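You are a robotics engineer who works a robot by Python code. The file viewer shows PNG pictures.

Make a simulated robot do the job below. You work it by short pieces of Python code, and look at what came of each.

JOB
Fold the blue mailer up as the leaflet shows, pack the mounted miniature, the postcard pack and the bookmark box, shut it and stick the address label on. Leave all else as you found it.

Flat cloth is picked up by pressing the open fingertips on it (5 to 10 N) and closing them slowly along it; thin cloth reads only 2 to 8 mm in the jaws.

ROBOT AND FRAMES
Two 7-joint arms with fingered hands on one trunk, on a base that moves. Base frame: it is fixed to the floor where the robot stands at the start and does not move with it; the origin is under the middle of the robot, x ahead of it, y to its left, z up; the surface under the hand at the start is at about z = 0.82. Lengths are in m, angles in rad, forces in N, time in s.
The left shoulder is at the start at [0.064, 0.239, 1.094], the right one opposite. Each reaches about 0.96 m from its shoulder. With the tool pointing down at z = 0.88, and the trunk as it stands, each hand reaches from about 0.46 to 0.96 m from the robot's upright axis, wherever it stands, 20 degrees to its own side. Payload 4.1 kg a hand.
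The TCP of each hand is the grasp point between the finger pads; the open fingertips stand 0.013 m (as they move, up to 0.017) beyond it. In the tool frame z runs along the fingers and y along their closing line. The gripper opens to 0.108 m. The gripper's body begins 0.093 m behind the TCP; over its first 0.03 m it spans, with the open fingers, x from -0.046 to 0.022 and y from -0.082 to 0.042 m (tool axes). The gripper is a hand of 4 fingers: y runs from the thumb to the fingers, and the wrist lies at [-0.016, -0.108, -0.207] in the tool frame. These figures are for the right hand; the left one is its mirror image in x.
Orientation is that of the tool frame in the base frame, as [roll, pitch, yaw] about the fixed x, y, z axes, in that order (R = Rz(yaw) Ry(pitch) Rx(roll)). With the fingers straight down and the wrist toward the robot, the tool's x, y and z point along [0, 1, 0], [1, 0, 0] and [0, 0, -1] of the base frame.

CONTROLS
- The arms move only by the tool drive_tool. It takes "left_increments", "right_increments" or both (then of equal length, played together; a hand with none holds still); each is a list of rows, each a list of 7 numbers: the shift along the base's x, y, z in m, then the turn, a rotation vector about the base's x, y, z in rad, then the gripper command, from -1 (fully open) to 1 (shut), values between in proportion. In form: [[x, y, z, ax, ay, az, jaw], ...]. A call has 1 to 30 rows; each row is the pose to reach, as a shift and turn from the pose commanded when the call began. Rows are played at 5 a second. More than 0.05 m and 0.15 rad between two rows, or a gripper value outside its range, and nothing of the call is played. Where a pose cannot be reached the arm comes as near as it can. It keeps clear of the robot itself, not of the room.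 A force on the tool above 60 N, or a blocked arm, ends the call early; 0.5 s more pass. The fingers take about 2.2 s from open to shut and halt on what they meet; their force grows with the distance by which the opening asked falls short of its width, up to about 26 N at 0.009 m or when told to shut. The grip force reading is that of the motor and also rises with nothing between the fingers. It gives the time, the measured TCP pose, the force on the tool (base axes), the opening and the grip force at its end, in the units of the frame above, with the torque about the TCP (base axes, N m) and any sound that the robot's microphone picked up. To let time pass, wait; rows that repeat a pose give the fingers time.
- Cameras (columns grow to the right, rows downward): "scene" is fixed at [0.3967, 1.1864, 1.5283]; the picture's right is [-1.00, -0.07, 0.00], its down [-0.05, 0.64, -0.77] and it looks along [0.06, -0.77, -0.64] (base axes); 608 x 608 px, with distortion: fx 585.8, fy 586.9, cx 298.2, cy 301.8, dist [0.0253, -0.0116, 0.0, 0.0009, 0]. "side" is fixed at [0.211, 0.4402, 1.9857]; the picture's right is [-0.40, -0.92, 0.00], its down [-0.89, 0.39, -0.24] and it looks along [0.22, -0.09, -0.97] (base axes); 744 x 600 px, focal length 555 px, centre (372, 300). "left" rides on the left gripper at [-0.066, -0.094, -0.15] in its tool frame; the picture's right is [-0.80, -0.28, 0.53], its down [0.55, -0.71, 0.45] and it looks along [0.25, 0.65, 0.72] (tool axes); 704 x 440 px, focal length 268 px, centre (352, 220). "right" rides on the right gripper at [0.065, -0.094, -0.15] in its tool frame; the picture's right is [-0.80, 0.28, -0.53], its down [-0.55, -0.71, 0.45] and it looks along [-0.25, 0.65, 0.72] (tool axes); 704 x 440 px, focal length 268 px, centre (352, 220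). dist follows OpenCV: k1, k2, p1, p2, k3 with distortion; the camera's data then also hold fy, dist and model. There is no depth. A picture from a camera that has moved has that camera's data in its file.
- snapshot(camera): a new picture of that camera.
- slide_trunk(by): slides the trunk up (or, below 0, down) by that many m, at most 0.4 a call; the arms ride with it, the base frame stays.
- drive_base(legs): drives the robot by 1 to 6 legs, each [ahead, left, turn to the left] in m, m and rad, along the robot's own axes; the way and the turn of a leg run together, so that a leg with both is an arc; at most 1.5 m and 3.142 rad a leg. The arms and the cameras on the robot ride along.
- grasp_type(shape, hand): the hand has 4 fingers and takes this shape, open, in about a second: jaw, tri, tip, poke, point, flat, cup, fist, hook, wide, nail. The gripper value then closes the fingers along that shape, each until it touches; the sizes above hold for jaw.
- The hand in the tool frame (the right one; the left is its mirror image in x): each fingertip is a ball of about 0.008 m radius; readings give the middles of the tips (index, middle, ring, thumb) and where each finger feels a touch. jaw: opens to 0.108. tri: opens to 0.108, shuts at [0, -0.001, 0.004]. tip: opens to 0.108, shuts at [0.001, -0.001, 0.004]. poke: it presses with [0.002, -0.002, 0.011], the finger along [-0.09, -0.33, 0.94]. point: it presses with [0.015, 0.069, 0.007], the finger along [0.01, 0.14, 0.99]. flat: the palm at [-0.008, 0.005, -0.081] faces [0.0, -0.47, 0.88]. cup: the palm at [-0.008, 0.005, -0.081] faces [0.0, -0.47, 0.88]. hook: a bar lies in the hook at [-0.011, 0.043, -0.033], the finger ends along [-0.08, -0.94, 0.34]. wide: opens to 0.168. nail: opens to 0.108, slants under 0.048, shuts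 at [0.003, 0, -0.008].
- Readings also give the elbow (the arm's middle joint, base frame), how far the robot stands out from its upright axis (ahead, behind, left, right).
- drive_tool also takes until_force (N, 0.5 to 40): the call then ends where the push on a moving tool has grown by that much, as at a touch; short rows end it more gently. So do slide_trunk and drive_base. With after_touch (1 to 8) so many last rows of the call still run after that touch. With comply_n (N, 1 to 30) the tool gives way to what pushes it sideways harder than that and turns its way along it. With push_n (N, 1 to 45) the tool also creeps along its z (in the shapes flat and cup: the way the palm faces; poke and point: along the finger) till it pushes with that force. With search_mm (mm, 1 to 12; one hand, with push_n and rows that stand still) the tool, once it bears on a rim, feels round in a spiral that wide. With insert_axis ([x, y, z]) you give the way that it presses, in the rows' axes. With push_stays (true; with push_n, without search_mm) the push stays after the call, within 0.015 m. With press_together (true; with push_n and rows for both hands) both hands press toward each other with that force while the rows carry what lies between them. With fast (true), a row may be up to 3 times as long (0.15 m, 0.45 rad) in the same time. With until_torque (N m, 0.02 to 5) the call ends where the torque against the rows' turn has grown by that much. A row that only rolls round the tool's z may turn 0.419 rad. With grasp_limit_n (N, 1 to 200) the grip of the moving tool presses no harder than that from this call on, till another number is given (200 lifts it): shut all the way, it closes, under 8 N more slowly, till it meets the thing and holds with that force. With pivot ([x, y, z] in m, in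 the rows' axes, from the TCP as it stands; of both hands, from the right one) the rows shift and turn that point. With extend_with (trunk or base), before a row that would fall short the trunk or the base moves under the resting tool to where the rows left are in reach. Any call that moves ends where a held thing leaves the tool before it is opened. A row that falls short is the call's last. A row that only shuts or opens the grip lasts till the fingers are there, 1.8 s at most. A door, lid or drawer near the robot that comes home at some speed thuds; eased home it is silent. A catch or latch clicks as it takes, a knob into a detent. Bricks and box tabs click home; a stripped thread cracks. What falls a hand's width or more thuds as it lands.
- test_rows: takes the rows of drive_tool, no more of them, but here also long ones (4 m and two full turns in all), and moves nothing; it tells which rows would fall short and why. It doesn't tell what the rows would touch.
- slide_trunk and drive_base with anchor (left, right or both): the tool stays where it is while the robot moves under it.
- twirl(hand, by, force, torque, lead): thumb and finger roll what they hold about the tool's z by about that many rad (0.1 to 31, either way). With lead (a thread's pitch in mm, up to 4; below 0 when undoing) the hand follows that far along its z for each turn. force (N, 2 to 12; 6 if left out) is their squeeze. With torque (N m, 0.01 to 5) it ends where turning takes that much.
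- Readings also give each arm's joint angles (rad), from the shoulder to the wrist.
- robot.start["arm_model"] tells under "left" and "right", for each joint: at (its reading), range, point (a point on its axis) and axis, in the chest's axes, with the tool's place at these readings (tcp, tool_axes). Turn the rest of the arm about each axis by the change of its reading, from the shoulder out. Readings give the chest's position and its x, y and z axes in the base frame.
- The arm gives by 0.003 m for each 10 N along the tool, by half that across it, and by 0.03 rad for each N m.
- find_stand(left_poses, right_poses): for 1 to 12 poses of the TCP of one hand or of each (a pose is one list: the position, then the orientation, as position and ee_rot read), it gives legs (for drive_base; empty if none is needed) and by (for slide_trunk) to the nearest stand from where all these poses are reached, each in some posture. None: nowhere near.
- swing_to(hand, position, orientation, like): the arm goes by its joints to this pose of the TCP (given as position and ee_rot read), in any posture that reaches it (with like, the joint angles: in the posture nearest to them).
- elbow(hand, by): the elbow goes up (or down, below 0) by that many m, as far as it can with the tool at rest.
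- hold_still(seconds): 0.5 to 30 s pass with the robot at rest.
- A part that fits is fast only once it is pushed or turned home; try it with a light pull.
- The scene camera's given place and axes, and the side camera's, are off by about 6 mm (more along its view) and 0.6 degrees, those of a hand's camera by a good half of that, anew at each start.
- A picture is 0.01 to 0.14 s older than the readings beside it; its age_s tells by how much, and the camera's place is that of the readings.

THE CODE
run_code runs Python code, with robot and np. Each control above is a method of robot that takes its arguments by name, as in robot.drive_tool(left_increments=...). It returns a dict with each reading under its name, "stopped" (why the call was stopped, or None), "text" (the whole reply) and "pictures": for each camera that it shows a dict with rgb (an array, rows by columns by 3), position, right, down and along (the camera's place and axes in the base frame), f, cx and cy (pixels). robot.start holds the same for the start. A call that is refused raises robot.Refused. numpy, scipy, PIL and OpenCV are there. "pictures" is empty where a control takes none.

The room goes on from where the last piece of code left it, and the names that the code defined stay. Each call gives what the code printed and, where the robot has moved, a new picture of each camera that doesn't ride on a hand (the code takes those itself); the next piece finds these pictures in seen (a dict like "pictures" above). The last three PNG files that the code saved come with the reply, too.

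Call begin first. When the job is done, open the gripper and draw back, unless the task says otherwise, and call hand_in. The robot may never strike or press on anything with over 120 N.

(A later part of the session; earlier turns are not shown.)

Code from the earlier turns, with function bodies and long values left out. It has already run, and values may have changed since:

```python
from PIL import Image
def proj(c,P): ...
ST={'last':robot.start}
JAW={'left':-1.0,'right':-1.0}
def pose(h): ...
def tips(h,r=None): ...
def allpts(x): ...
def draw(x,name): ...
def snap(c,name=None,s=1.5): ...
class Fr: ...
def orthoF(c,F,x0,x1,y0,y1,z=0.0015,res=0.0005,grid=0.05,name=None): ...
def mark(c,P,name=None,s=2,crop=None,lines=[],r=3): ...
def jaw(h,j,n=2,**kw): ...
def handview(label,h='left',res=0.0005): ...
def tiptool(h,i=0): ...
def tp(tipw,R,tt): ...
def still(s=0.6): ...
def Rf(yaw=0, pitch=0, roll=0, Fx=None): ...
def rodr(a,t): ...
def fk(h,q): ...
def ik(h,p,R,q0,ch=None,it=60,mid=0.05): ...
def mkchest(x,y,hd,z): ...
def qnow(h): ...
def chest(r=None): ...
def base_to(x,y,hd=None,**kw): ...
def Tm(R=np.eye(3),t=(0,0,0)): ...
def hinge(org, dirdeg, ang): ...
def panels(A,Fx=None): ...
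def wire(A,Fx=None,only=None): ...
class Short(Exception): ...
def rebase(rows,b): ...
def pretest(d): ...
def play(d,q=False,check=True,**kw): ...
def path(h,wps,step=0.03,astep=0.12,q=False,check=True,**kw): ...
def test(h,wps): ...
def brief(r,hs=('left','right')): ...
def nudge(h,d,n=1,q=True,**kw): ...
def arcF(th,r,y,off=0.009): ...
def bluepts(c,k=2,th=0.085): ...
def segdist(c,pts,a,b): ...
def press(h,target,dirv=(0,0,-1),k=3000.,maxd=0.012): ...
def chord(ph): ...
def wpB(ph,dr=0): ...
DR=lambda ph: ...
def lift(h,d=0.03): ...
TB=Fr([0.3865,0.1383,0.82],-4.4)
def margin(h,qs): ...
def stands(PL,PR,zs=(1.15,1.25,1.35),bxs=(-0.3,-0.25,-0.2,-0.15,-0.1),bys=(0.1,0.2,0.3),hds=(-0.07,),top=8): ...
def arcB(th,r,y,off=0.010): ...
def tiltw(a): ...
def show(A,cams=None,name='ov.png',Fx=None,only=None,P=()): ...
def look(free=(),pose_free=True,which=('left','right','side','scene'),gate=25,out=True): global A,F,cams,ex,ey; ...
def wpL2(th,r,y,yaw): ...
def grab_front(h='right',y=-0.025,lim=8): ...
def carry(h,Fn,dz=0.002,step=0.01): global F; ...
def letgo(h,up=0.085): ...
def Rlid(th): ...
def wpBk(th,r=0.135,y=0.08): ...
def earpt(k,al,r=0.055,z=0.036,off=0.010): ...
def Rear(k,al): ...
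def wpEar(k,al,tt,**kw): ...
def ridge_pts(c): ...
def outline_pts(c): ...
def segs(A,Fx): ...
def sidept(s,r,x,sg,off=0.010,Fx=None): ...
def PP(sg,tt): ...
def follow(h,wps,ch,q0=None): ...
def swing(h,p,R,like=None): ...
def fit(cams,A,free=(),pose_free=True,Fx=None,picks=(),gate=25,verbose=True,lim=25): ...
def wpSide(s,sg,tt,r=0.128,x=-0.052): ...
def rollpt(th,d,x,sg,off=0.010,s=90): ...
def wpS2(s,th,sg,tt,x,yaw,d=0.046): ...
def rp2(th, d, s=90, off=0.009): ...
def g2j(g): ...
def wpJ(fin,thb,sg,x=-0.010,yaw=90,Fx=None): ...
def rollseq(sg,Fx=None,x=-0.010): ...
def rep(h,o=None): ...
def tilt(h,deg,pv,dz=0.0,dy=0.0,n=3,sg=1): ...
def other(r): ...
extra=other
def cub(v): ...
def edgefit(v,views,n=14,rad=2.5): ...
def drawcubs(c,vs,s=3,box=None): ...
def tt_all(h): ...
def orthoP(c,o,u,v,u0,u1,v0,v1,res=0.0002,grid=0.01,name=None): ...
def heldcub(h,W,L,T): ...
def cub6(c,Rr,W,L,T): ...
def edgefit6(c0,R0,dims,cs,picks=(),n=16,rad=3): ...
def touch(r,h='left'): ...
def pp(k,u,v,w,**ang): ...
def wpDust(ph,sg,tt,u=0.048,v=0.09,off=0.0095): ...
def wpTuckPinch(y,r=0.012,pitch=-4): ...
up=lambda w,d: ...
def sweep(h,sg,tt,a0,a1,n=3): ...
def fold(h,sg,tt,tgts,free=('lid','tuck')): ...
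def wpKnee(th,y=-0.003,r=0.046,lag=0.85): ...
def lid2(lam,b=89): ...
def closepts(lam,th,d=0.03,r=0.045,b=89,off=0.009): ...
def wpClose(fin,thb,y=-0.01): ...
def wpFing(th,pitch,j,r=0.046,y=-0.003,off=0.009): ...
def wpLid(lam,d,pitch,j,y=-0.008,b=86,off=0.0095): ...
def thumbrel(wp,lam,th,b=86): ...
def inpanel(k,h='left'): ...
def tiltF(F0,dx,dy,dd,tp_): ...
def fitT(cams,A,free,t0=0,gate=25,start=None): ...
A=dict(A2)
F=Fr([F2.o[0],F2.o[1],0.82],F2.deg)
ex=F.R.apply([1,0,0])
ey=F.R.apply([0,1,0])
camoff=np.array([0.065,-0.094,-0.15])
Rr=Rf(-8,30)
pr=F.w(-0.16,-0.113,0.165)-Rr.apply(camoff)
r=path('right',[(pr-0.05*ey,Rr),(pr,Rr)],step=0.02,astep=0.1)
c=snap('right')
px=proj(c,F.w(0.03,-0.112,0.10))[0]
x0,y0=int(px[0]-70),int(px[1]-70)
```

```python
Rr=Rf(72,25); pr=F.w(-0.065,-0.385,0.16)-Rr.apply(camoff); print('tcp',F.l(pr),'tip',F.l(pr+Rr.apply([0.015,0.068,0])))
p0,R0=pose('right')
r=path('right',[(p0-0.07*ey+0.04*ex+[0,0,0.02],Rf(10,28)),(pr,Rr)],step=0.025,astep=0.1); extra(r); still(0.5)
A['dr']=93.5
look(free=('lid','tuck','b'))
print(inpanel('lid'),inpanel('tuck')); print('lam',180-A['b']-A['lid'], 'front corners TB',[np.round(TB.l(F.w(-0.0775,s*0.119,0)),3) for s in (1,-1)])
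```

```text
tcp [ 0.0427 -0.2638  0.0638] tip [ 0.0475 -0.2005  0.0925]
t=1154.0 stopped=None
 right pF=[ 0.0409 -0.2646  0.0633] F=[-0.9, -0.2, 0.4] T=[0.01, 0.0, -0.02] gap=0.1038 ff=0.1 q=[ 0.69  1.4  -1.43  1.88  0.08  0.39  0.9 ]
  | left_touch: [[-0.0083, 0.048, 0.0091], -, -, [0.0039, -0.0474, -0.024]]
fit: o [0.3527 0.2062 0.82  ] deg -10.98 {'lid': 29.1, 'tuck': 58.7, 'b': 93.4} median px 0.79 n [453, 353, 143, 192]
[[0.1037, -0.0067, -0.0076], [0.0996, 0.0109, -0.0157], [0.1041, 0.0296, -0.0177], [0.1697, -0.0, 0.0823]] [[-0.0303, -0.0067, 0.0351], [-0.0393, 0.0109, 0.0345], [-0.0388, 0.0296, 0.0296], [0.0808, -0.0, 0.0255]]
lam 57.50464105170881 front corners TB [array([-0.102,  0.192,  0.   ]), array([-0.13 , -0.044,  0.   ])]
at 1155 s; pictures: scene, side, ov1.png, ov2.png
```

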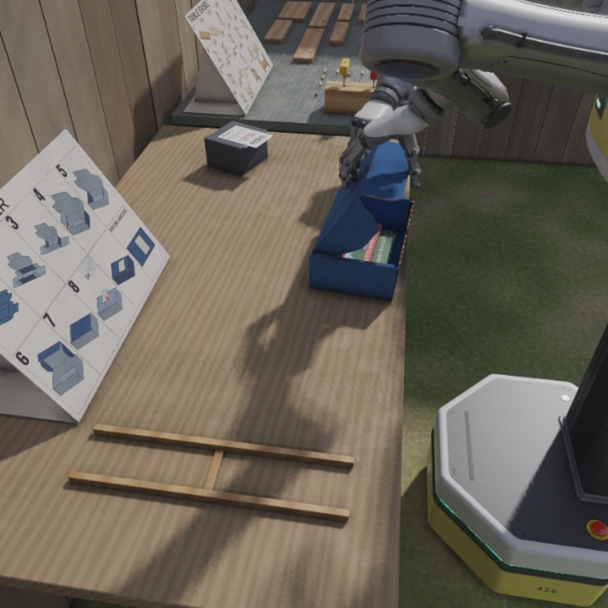

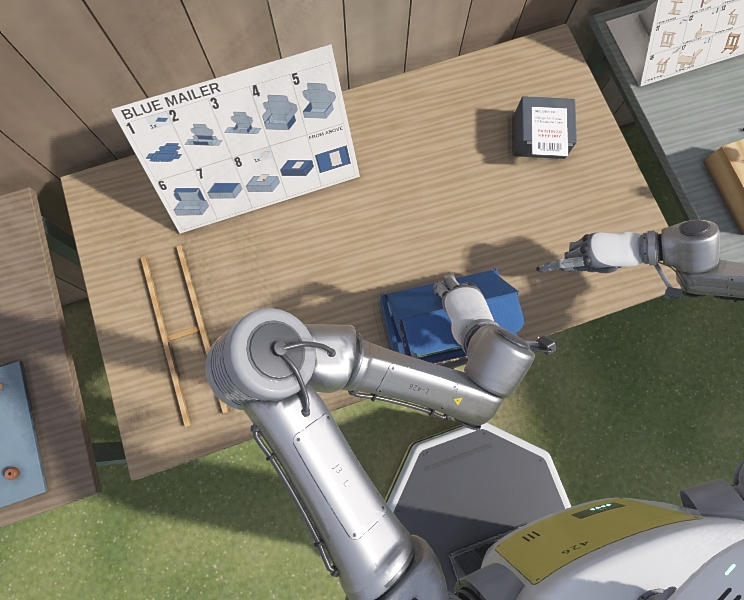

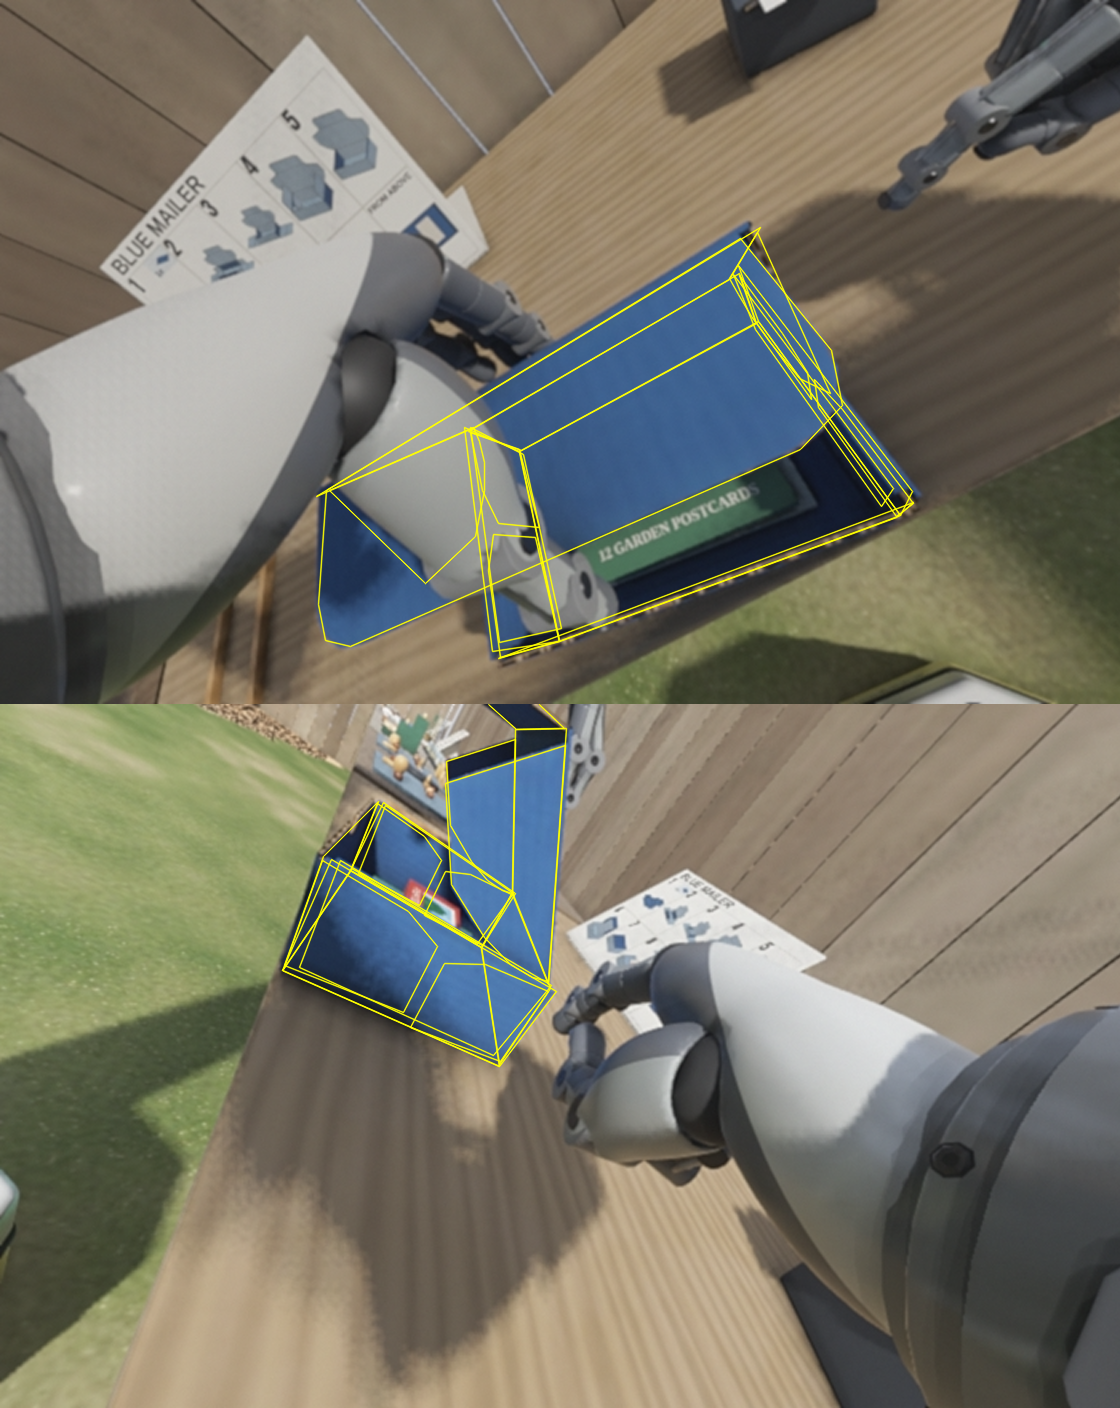

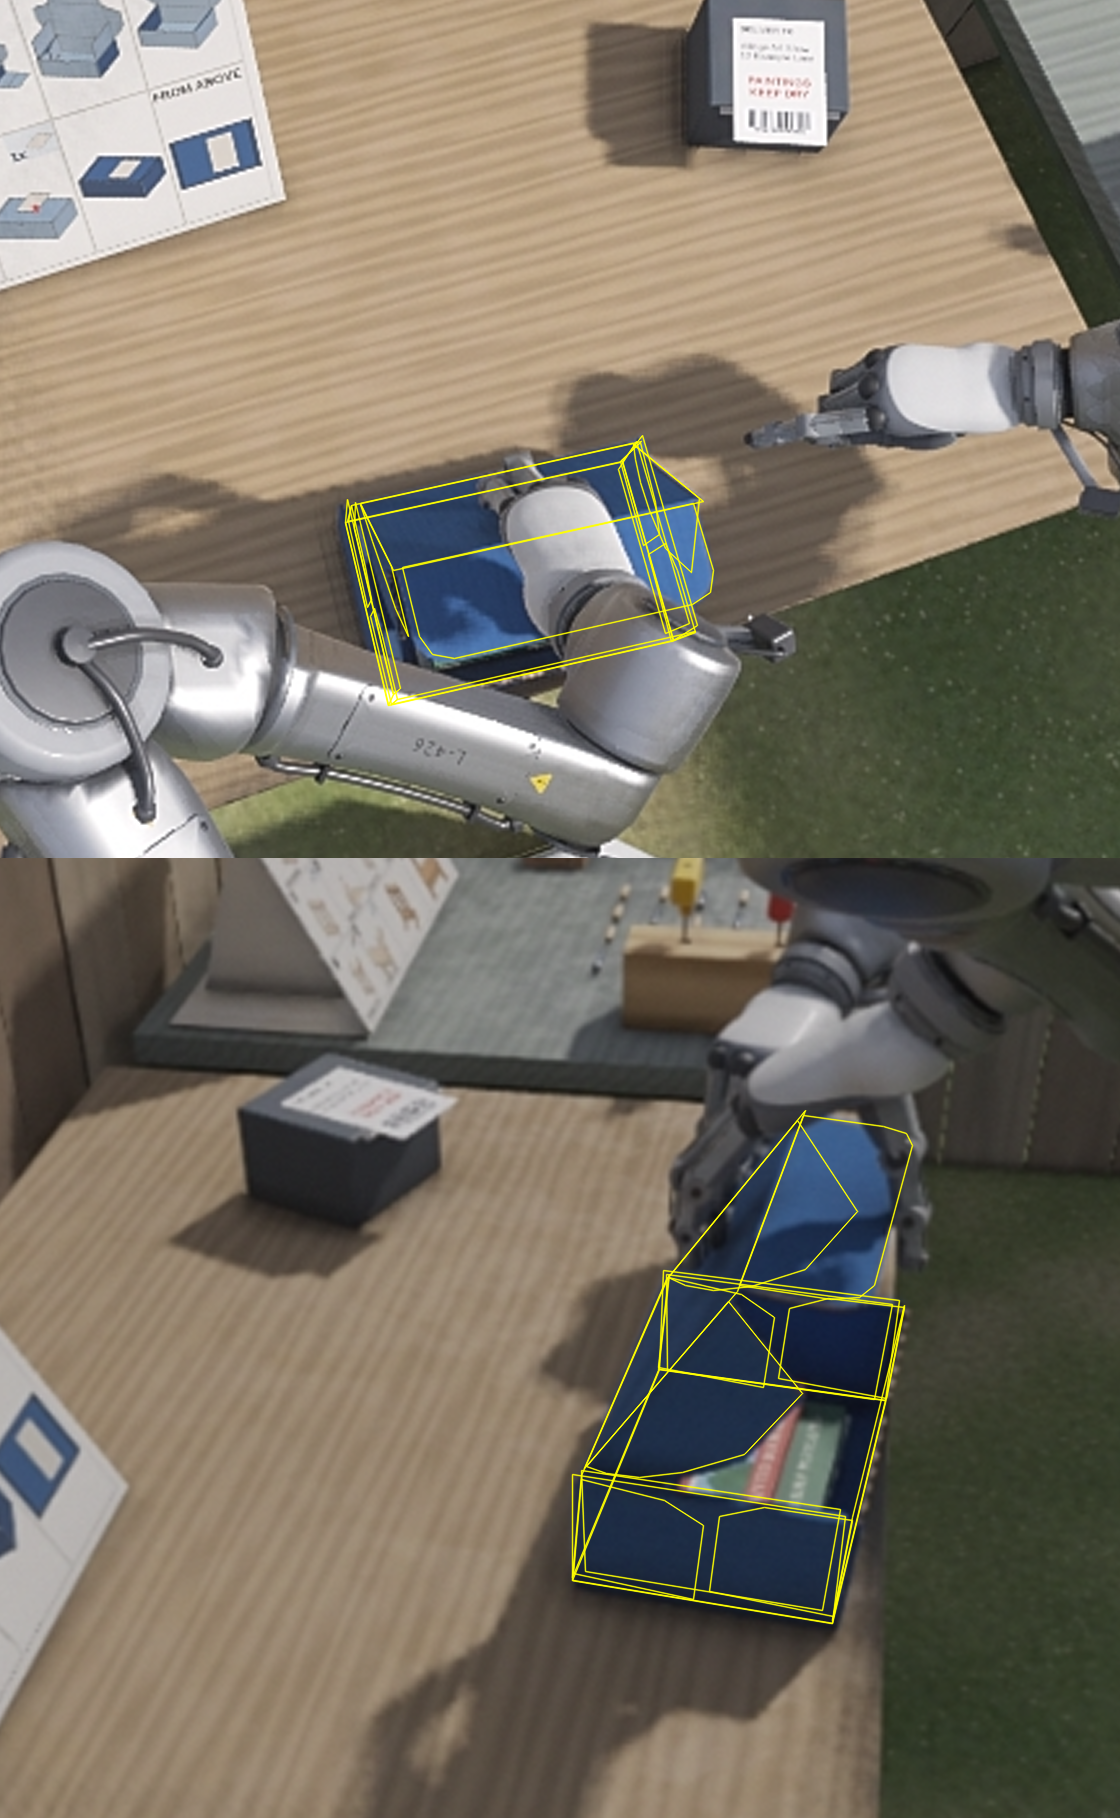

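```python
print(np.round(ST['last']['left_fingertips'],4))
ti=tiptool('left',0); tw=tips('left')[0]; print(F.l(tw))
wps=[(tp(tw+ey*0.002*k/5,Rf(3.5*(1-k/5),-2-5*k),ti),Rf(3.5*(1-k/5),-2-5*k),-1) for k in range(1,6)]
test('left',wps)
for w in wps:
    r=path('left',[w],step=0.008,astep=0.05,q=True); extra(r); print(np.round(F.R.inv().apply(r['left_force']),1),touch(r))
look(free=('lid','tuck','b'))
print(inpanel('lid'),inpanel('tuck')); print('lam',180-A['b']-A['lid'], 'front corners TB',[np.round(TB.l(F.w(-0.0775,s*0.119,0)),3) for s in (1,-1)])
```

```text
[[-0.0078  0.0517  0.0054]
 [ 0.0092  0.0619  0.0043]
 [ 0.0279  0.0624 -0.0006]
 [ 0.0068 -0.059   0.0018]]
[ 0.0237 -0.0067  0.168 ]
every row is in reach
[ 0.7 -0.2  3.8] ['[[-0.0084, 0.0485, 0.0089], -, -, [0.0044, -0.0485, -0.0231]]']
[-0.1 -0.8  6.2] ['[[-0.0073, 0.0507, 0.0087], -, -, [0.0038, -0.0501, -0.0211]]']
[-0.6 -0.8  8.6] ['[[-0.0076, 0.0529, 0.0094], -, -, [0.0051, -0.0515, -0.0157]]']
[-0.8 -2.6 10.6] ['[[-0.0086, 0.055, 0.0074], -, -, [0.0045, -0.0535, -0.0153]]']
[ 1.6 -1.6  0.9] ['[[-0.008, 0.0469, 0.0125], -, -, -]']
fit: o [0.3457 0.2128 0.82  ] deg -11.76 {'lid': 31.8, 'tuck': 47.7, 'b': 92.2} median px 0.94 n [363, 377, 54, 217]
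[[0.0959, -0.0056, -0.01], [0.0865, 0.0117, -0.0164], [0.0886, 0.0304, -0.0208], [0.1943, 0.0079, 0.0367]] [[-0.0435, -0.0056, 0.0329], [-0.0546, 0.0117, 0.0355], [-0.0564, 0.0304, 0.031], [0.0573, 0.0079, -0.0085]]
lam 55.95104029146432 front corners TB [array([-0.108,  0.199,  0.   ]), array([-0.138, -0.037,  0.   ])]
at 1162 s; pictures: scene, side, ov1.png, ov2.png
```

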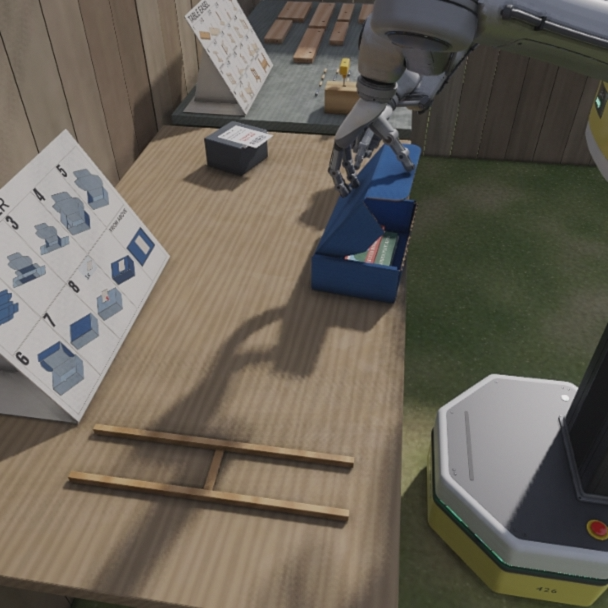

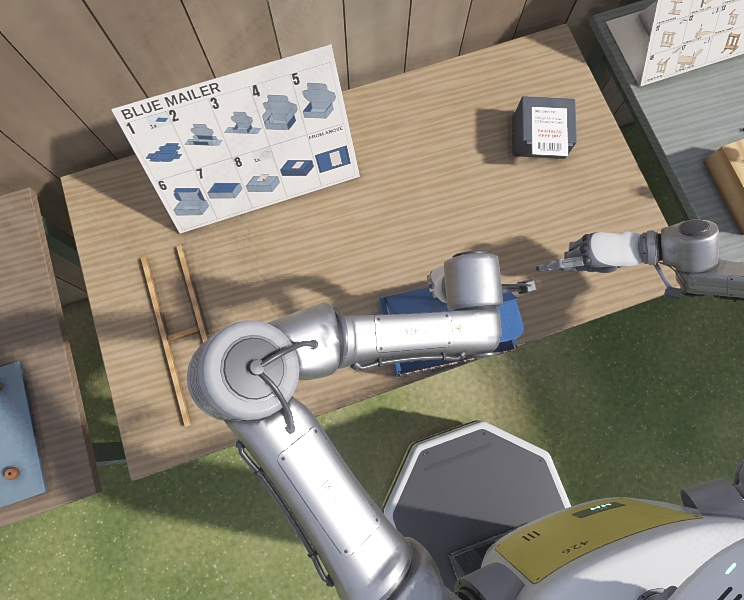

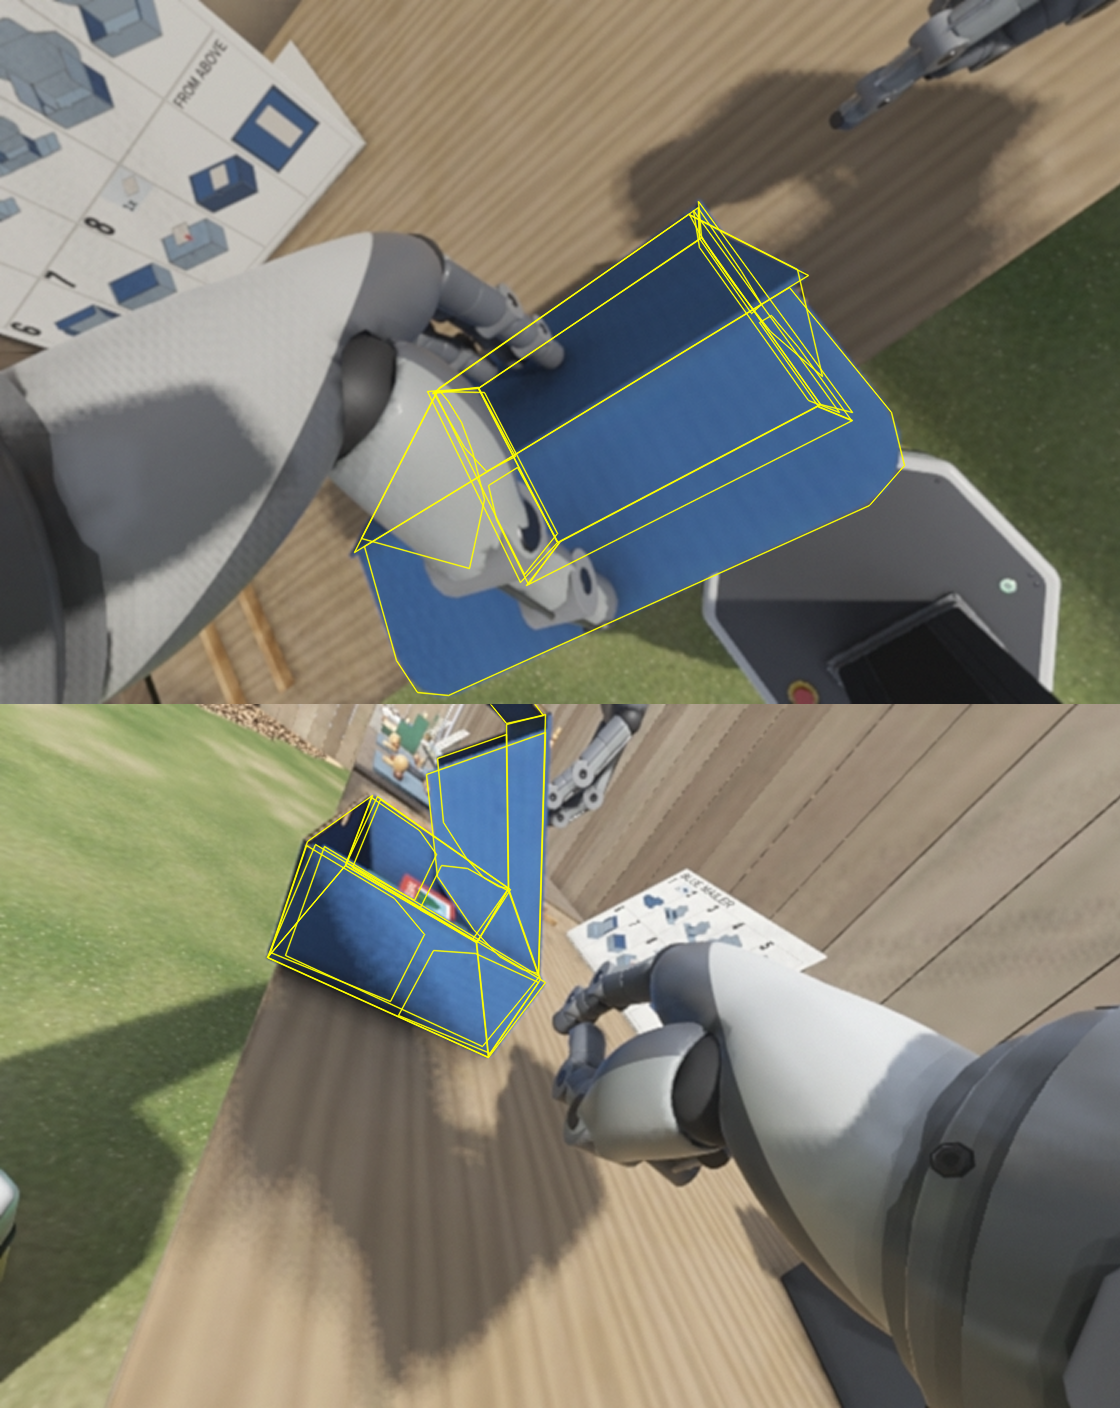

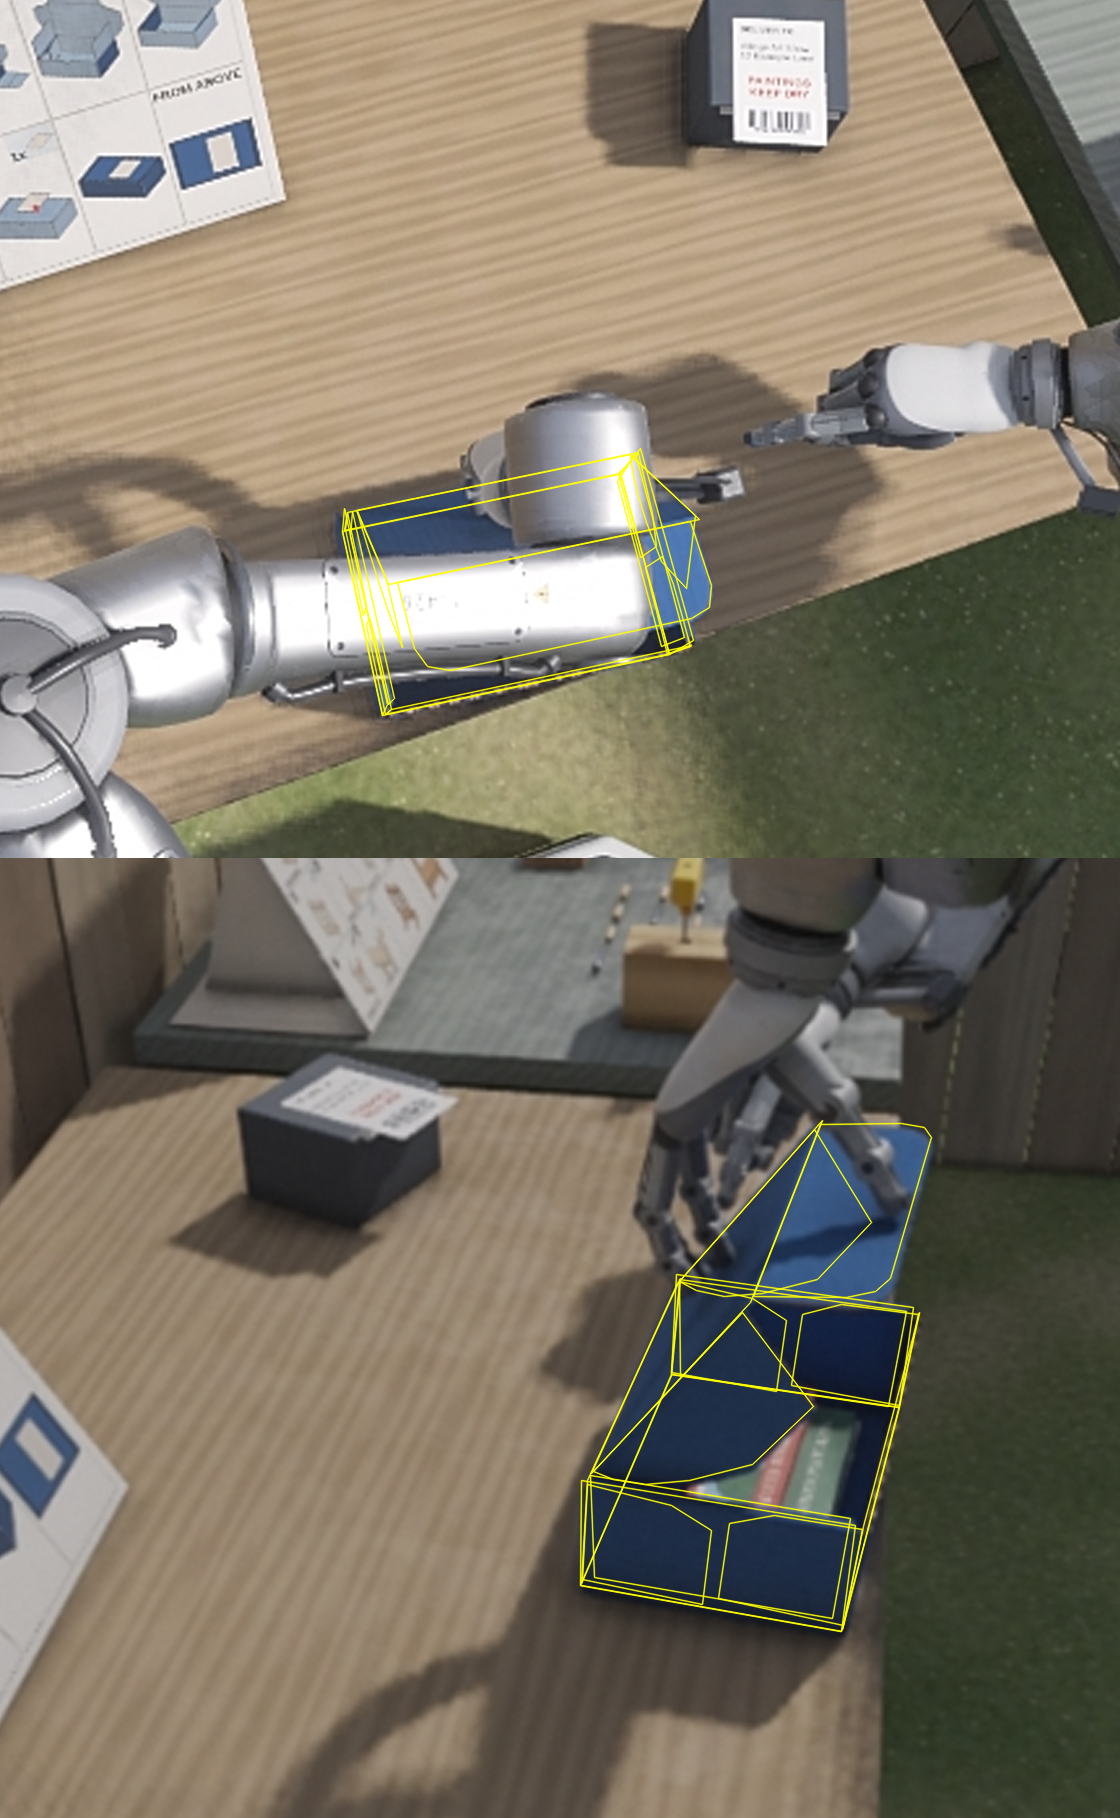

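```python
print(np.round(ST['last']['left_fingertips'],4))
def yi(j): return np.interp(j,[-1,0.3,1],[0.053,0.0265,0.008])
def yt(j): return np.interp(j,[-1,0.3,1],[-0.059,-0.0265,-0.009])
def wpP2(lam,th,d=0.05,r=0.043,b=90,dx=0,y=0.001,off=0.0098,yaw=0):
    fin,thb,tip=closepts(lam,th,d,r,b,off); v=fin-thb; L=np.linalg.norm(v)
    js=np.linspace(-1,1,201); j=float(np.interp(-L,-(yi(js)-yt(js)),js))
    pit=np.degrees(np.arctan2(v[1],v[0]))+np.degrees(np.arctan2(0.0025,L)); R=Rf(yaw,pit)
    return (F.w(fin[0]+dx,y,fin[1])-R.apply([0,yi(j),0.005]),R,j)
def st(h='left'):
    print('  lid',inpanel('lid')[:2],'thumb',inpanel('tuck')[3]); tip=F.l(pp('tuck',0.0675,0,0))
    print('  lam %.1f'%(180-A['b']-A['lid']),'tuck tip',np.round(tip[[0,2]],4),'front corners TB x',[round(TB.l(F.w(-0.0775,s*0.119,0))[0],3) for s in (1,-1)])
w=wpP2(56,49,d=0.0535,r=0.043,b=92.2); print(F.l(w[0]),w[2],np.degrees((Rf(0,0).inv()*w[1]).as_rotvec()),F.l(pose('left')[0]))
w2=wpP2(52,62,d=0.052,r=0.043,b=91.5); w3=wpP2(47,72,d=0.051,r=0.043,b=91)
test('left',[w,w2,w3])
for ww in (w,w2,w3):
    r=path('left',[ww],step=0.003,astep=0.04,q=True); extra(r); print(np.round(F.R.inv().apply(r['left_force']),1),touch(r), np.round(ST['last']['left_fingertips'],4)[:,1],ww[2])
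A['lid']=180-47-91; A['b']=91; A['tuck']=72
look(free=('lid','tuck','b')); st()
```

```text
[[-0.0079  0.0503  0.0057]
 [ 0.0092  0.0619  0.0043]
 [ 0.0279  0.0624 -0.0006]
 [ 0.0074 -0.0583  0.0015]]
[-0.0069  0.001   0.1904] -0.6482951481395498 [32.6075  0.     -0.    ] [-0.0125  0.0015  0.1905]
every row is in reach
[ 0.3 -0.4  2.5] ['[[-0.008, 0.0391, 0.0124], -, -, [0.0023, -0.0221, 0.0102]]'] [ 0.0415  0.0494  0.054  -0.0287] -0.6482951481395498
[ 0.  -0.7  1.2] ['[-, -, -, [0.0059, -0.0494, 0.0089]]'] [ 0.0498  0.0485  0.0505 -0.0534] -0.5514546939670628
t=1166.2 stopped=stopped in row 5 (left hand): the held thing left the tool; the commanded pose is now the 
 left pF=[-0.0238  0.      0.1708] F=[-0.5, 1.6, 2.1] T=[0.04, 0.05, -0.04] gap=0.0806 ff=0.0 q=[ 1.76  0.74 -1.84  2.38  1.   -1.19  2.03]
  | left_touch: [-, -, -, [0.0047, -0.043, 0.009]]
  !! stopped in row 5 (left hand): the held thing left the tool; the commanded pose is now the measured one
[-0.8  1.5  2.1] ['[-, -, -, [0.0047, -0.043, 0.009]]'] [ 0.0466  0.0464  0.0477 -0.0477] -0.46445178679029264
fit: o [0.3455 0.2139 0.82  ] deg -11.43 {'lid': 37.1, 'tuck': 72.7, 'b': 92.6} median px 0.67 n [380, 329, 87, 172]
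  lid [[0.0952, -0.0106, -0.0101], [0.0952, 0.0077, -0.0101]] thumb [0.0501, 0.0053, -0.0068]
  lam 50.3 tuck tip [-0.084   0.1656] front corners TB x [np.float64(-0.109), np.float64(-0.138)]
at 1166 s; pictures: scene, side, ov1.png, ov2.png
```

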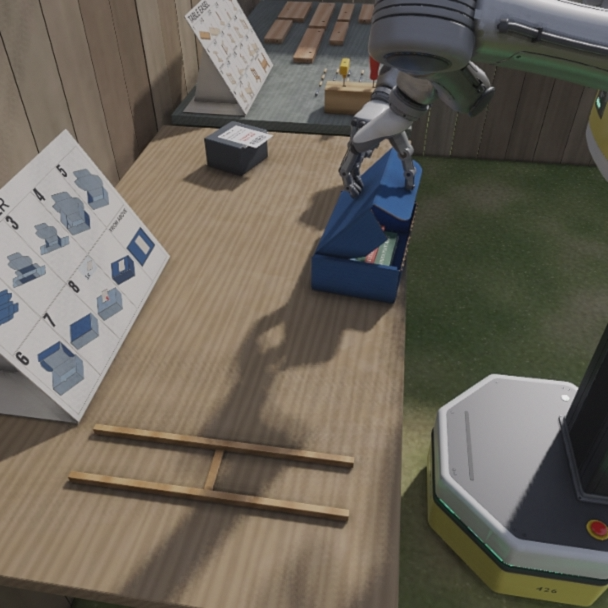

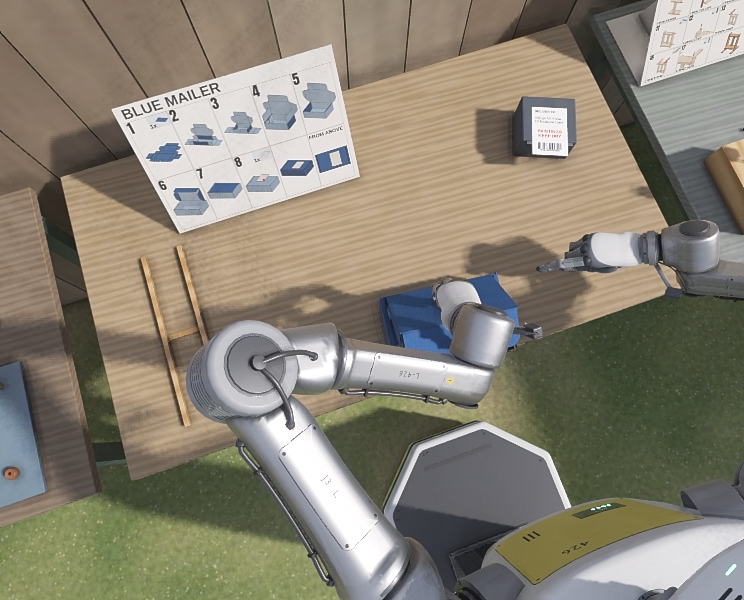

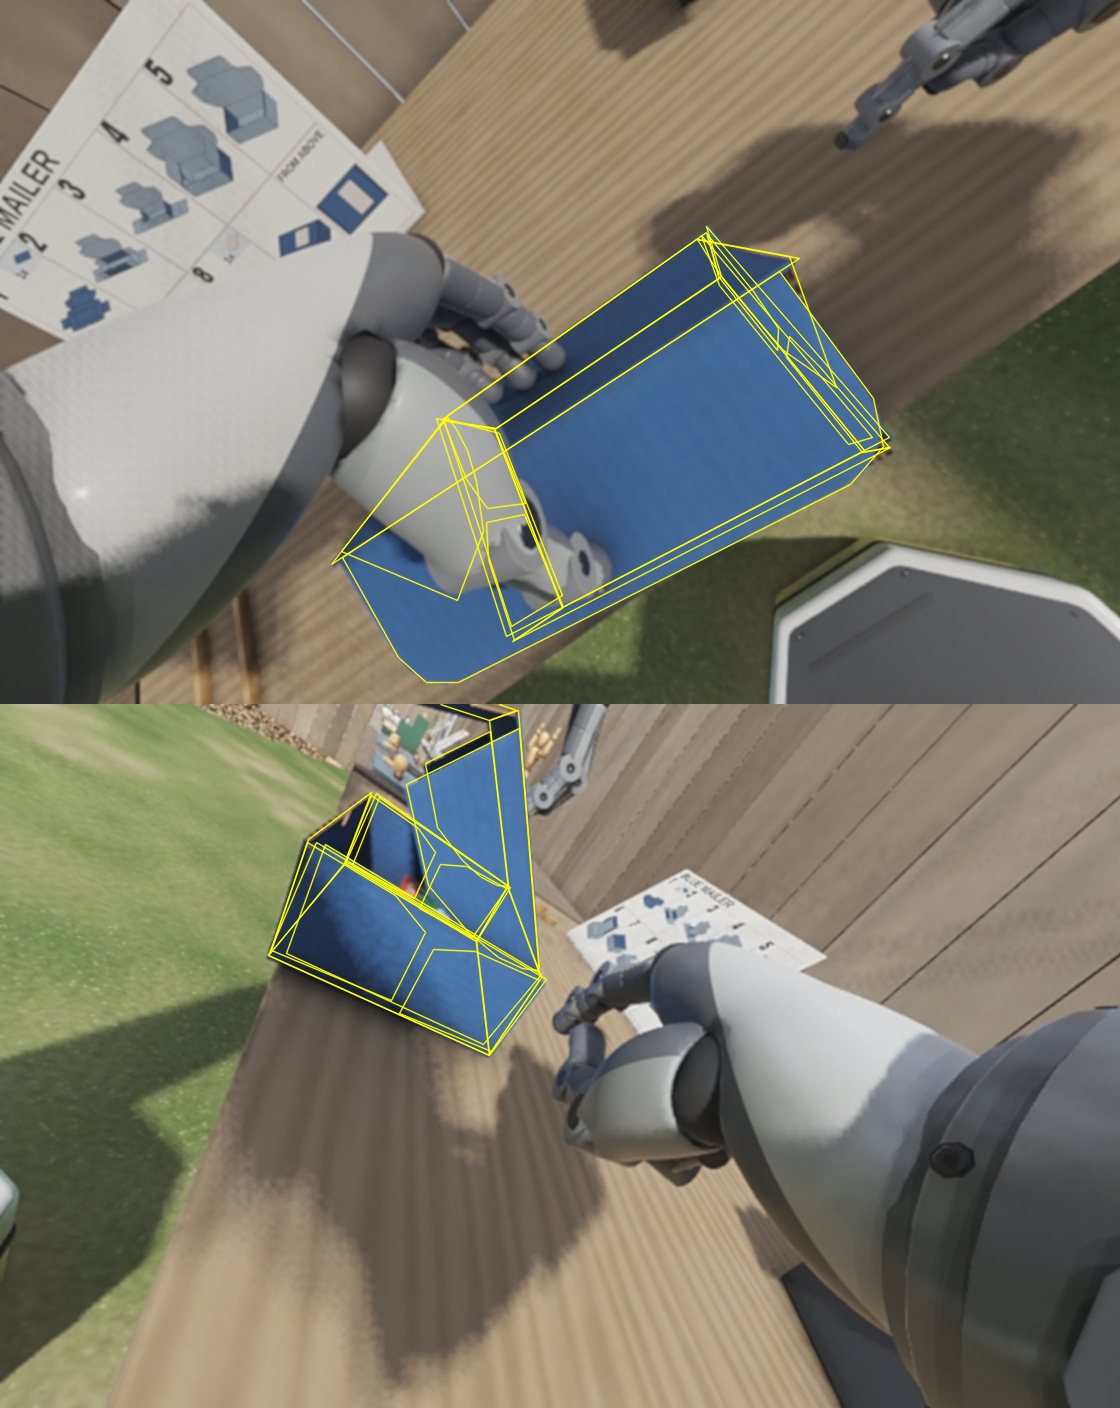

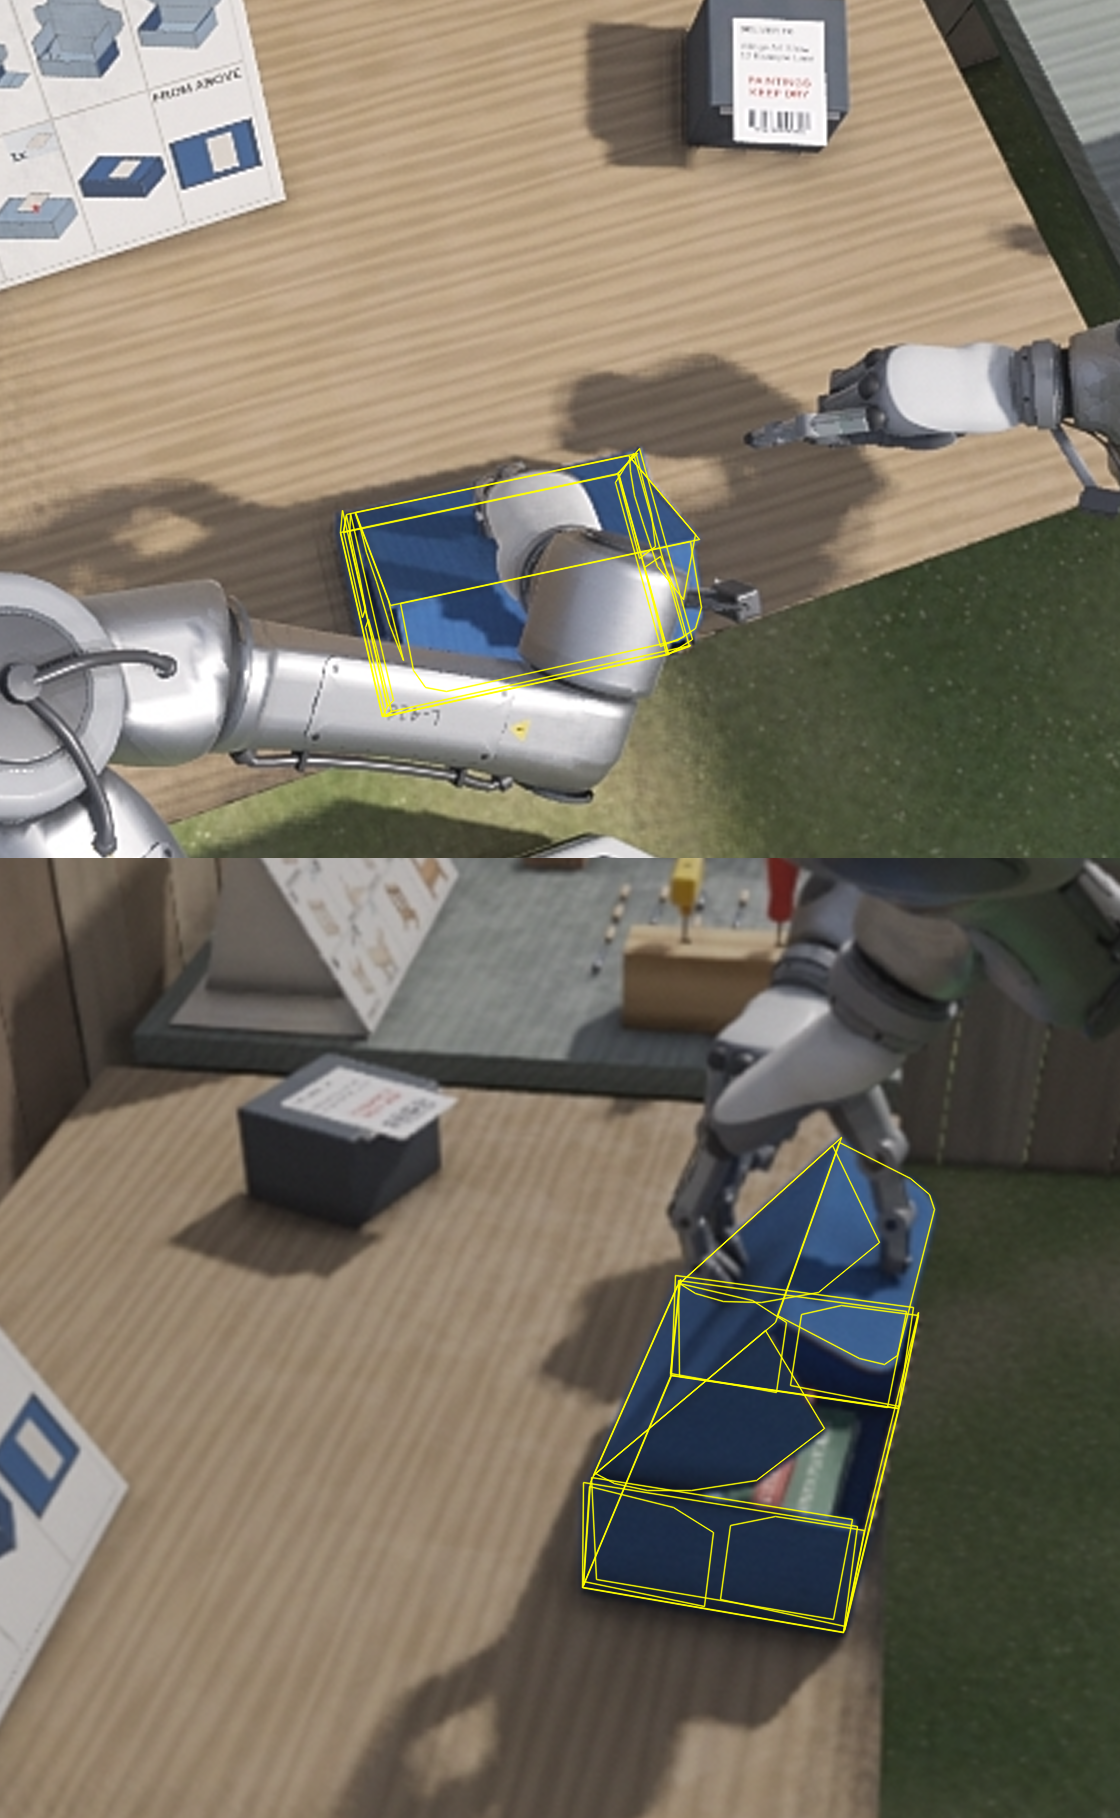

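```python
JAW['left']=-0.475
Rb=Rf(103,15); tipb=F.w(0.0775+0.0095+0.035,-0.002,0.052)
ttr=tiptool('right',0); print(ttr)
pb=tp(tipb,Rb,ttr)
wr=[(pb+0.03*ex-0.16*ey+[0,0,0.03],Rb),(pb+0.02*ex+[0,0,0.01],Rb),(pb,Rb)]
print('wrist base',pb+Rb.apply([-0.016,-0.108,-0.207]),'cam F',F.l(pb+Rb.apply(camoff)), 'first wp wrist TB',TB.l(wr[0][0]+Rb.apply([-0.016,-0.108,-0.207])))
ok=test('right',wr)
if ok:
    r=path('right',wr,step=0.02,astep=0.1); extra(r); print(r['right_elbow'])
    look(free=('lid','tuck','b')); st(); print(F.l(tips('right')[0]))
```

```text
[0.0149 0.0664 0.0005]
wrist base [ 0.5016 -0.0335  1.0273] cam F [ 0.1168 -0.2022  0.1559] first wp wrist TB [ 0.1382 -0.325   0.2373]
every row is in reach
t=1170.2 stopped=None
 right pF=[ 0.1512 -0.0597  0.0362] F=[-0.3, -0.6, -0.4] T=[0.03, -0.01, 0.01] gap=0.1038 ff=0.0 q=[ 1.25  0.75 -1.83  1.2  -0.2   0.77  1.23]
  | left_touch: [-, -, -, [0.0048, -0.0431, 0.0079]]
[0.2436, -0.1893, 1.1869]
fit: o [0.3461 0.2144 0.82  ] deg -11.19 {'lid': 36.4, 'tuck': 73.5, 'b': 92.9} median px 0.50 n [304, 299, 74, 175]
  lid [[0.0956, -0.0107, -0.0092], [0.0956, 0.0076, -0.0093]] thumb [0.0513, 0.0047, -0.0058]
  lam 50.7 tuck tip [-0.0832  0.1661] front corners TB x [np.float64(-0.109), np.float64(-0.137)]
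[ 0.1218 -0.0015  0.053 ]
at 1170 s; pictures: scene, side, ov1.png, ov2.png
```

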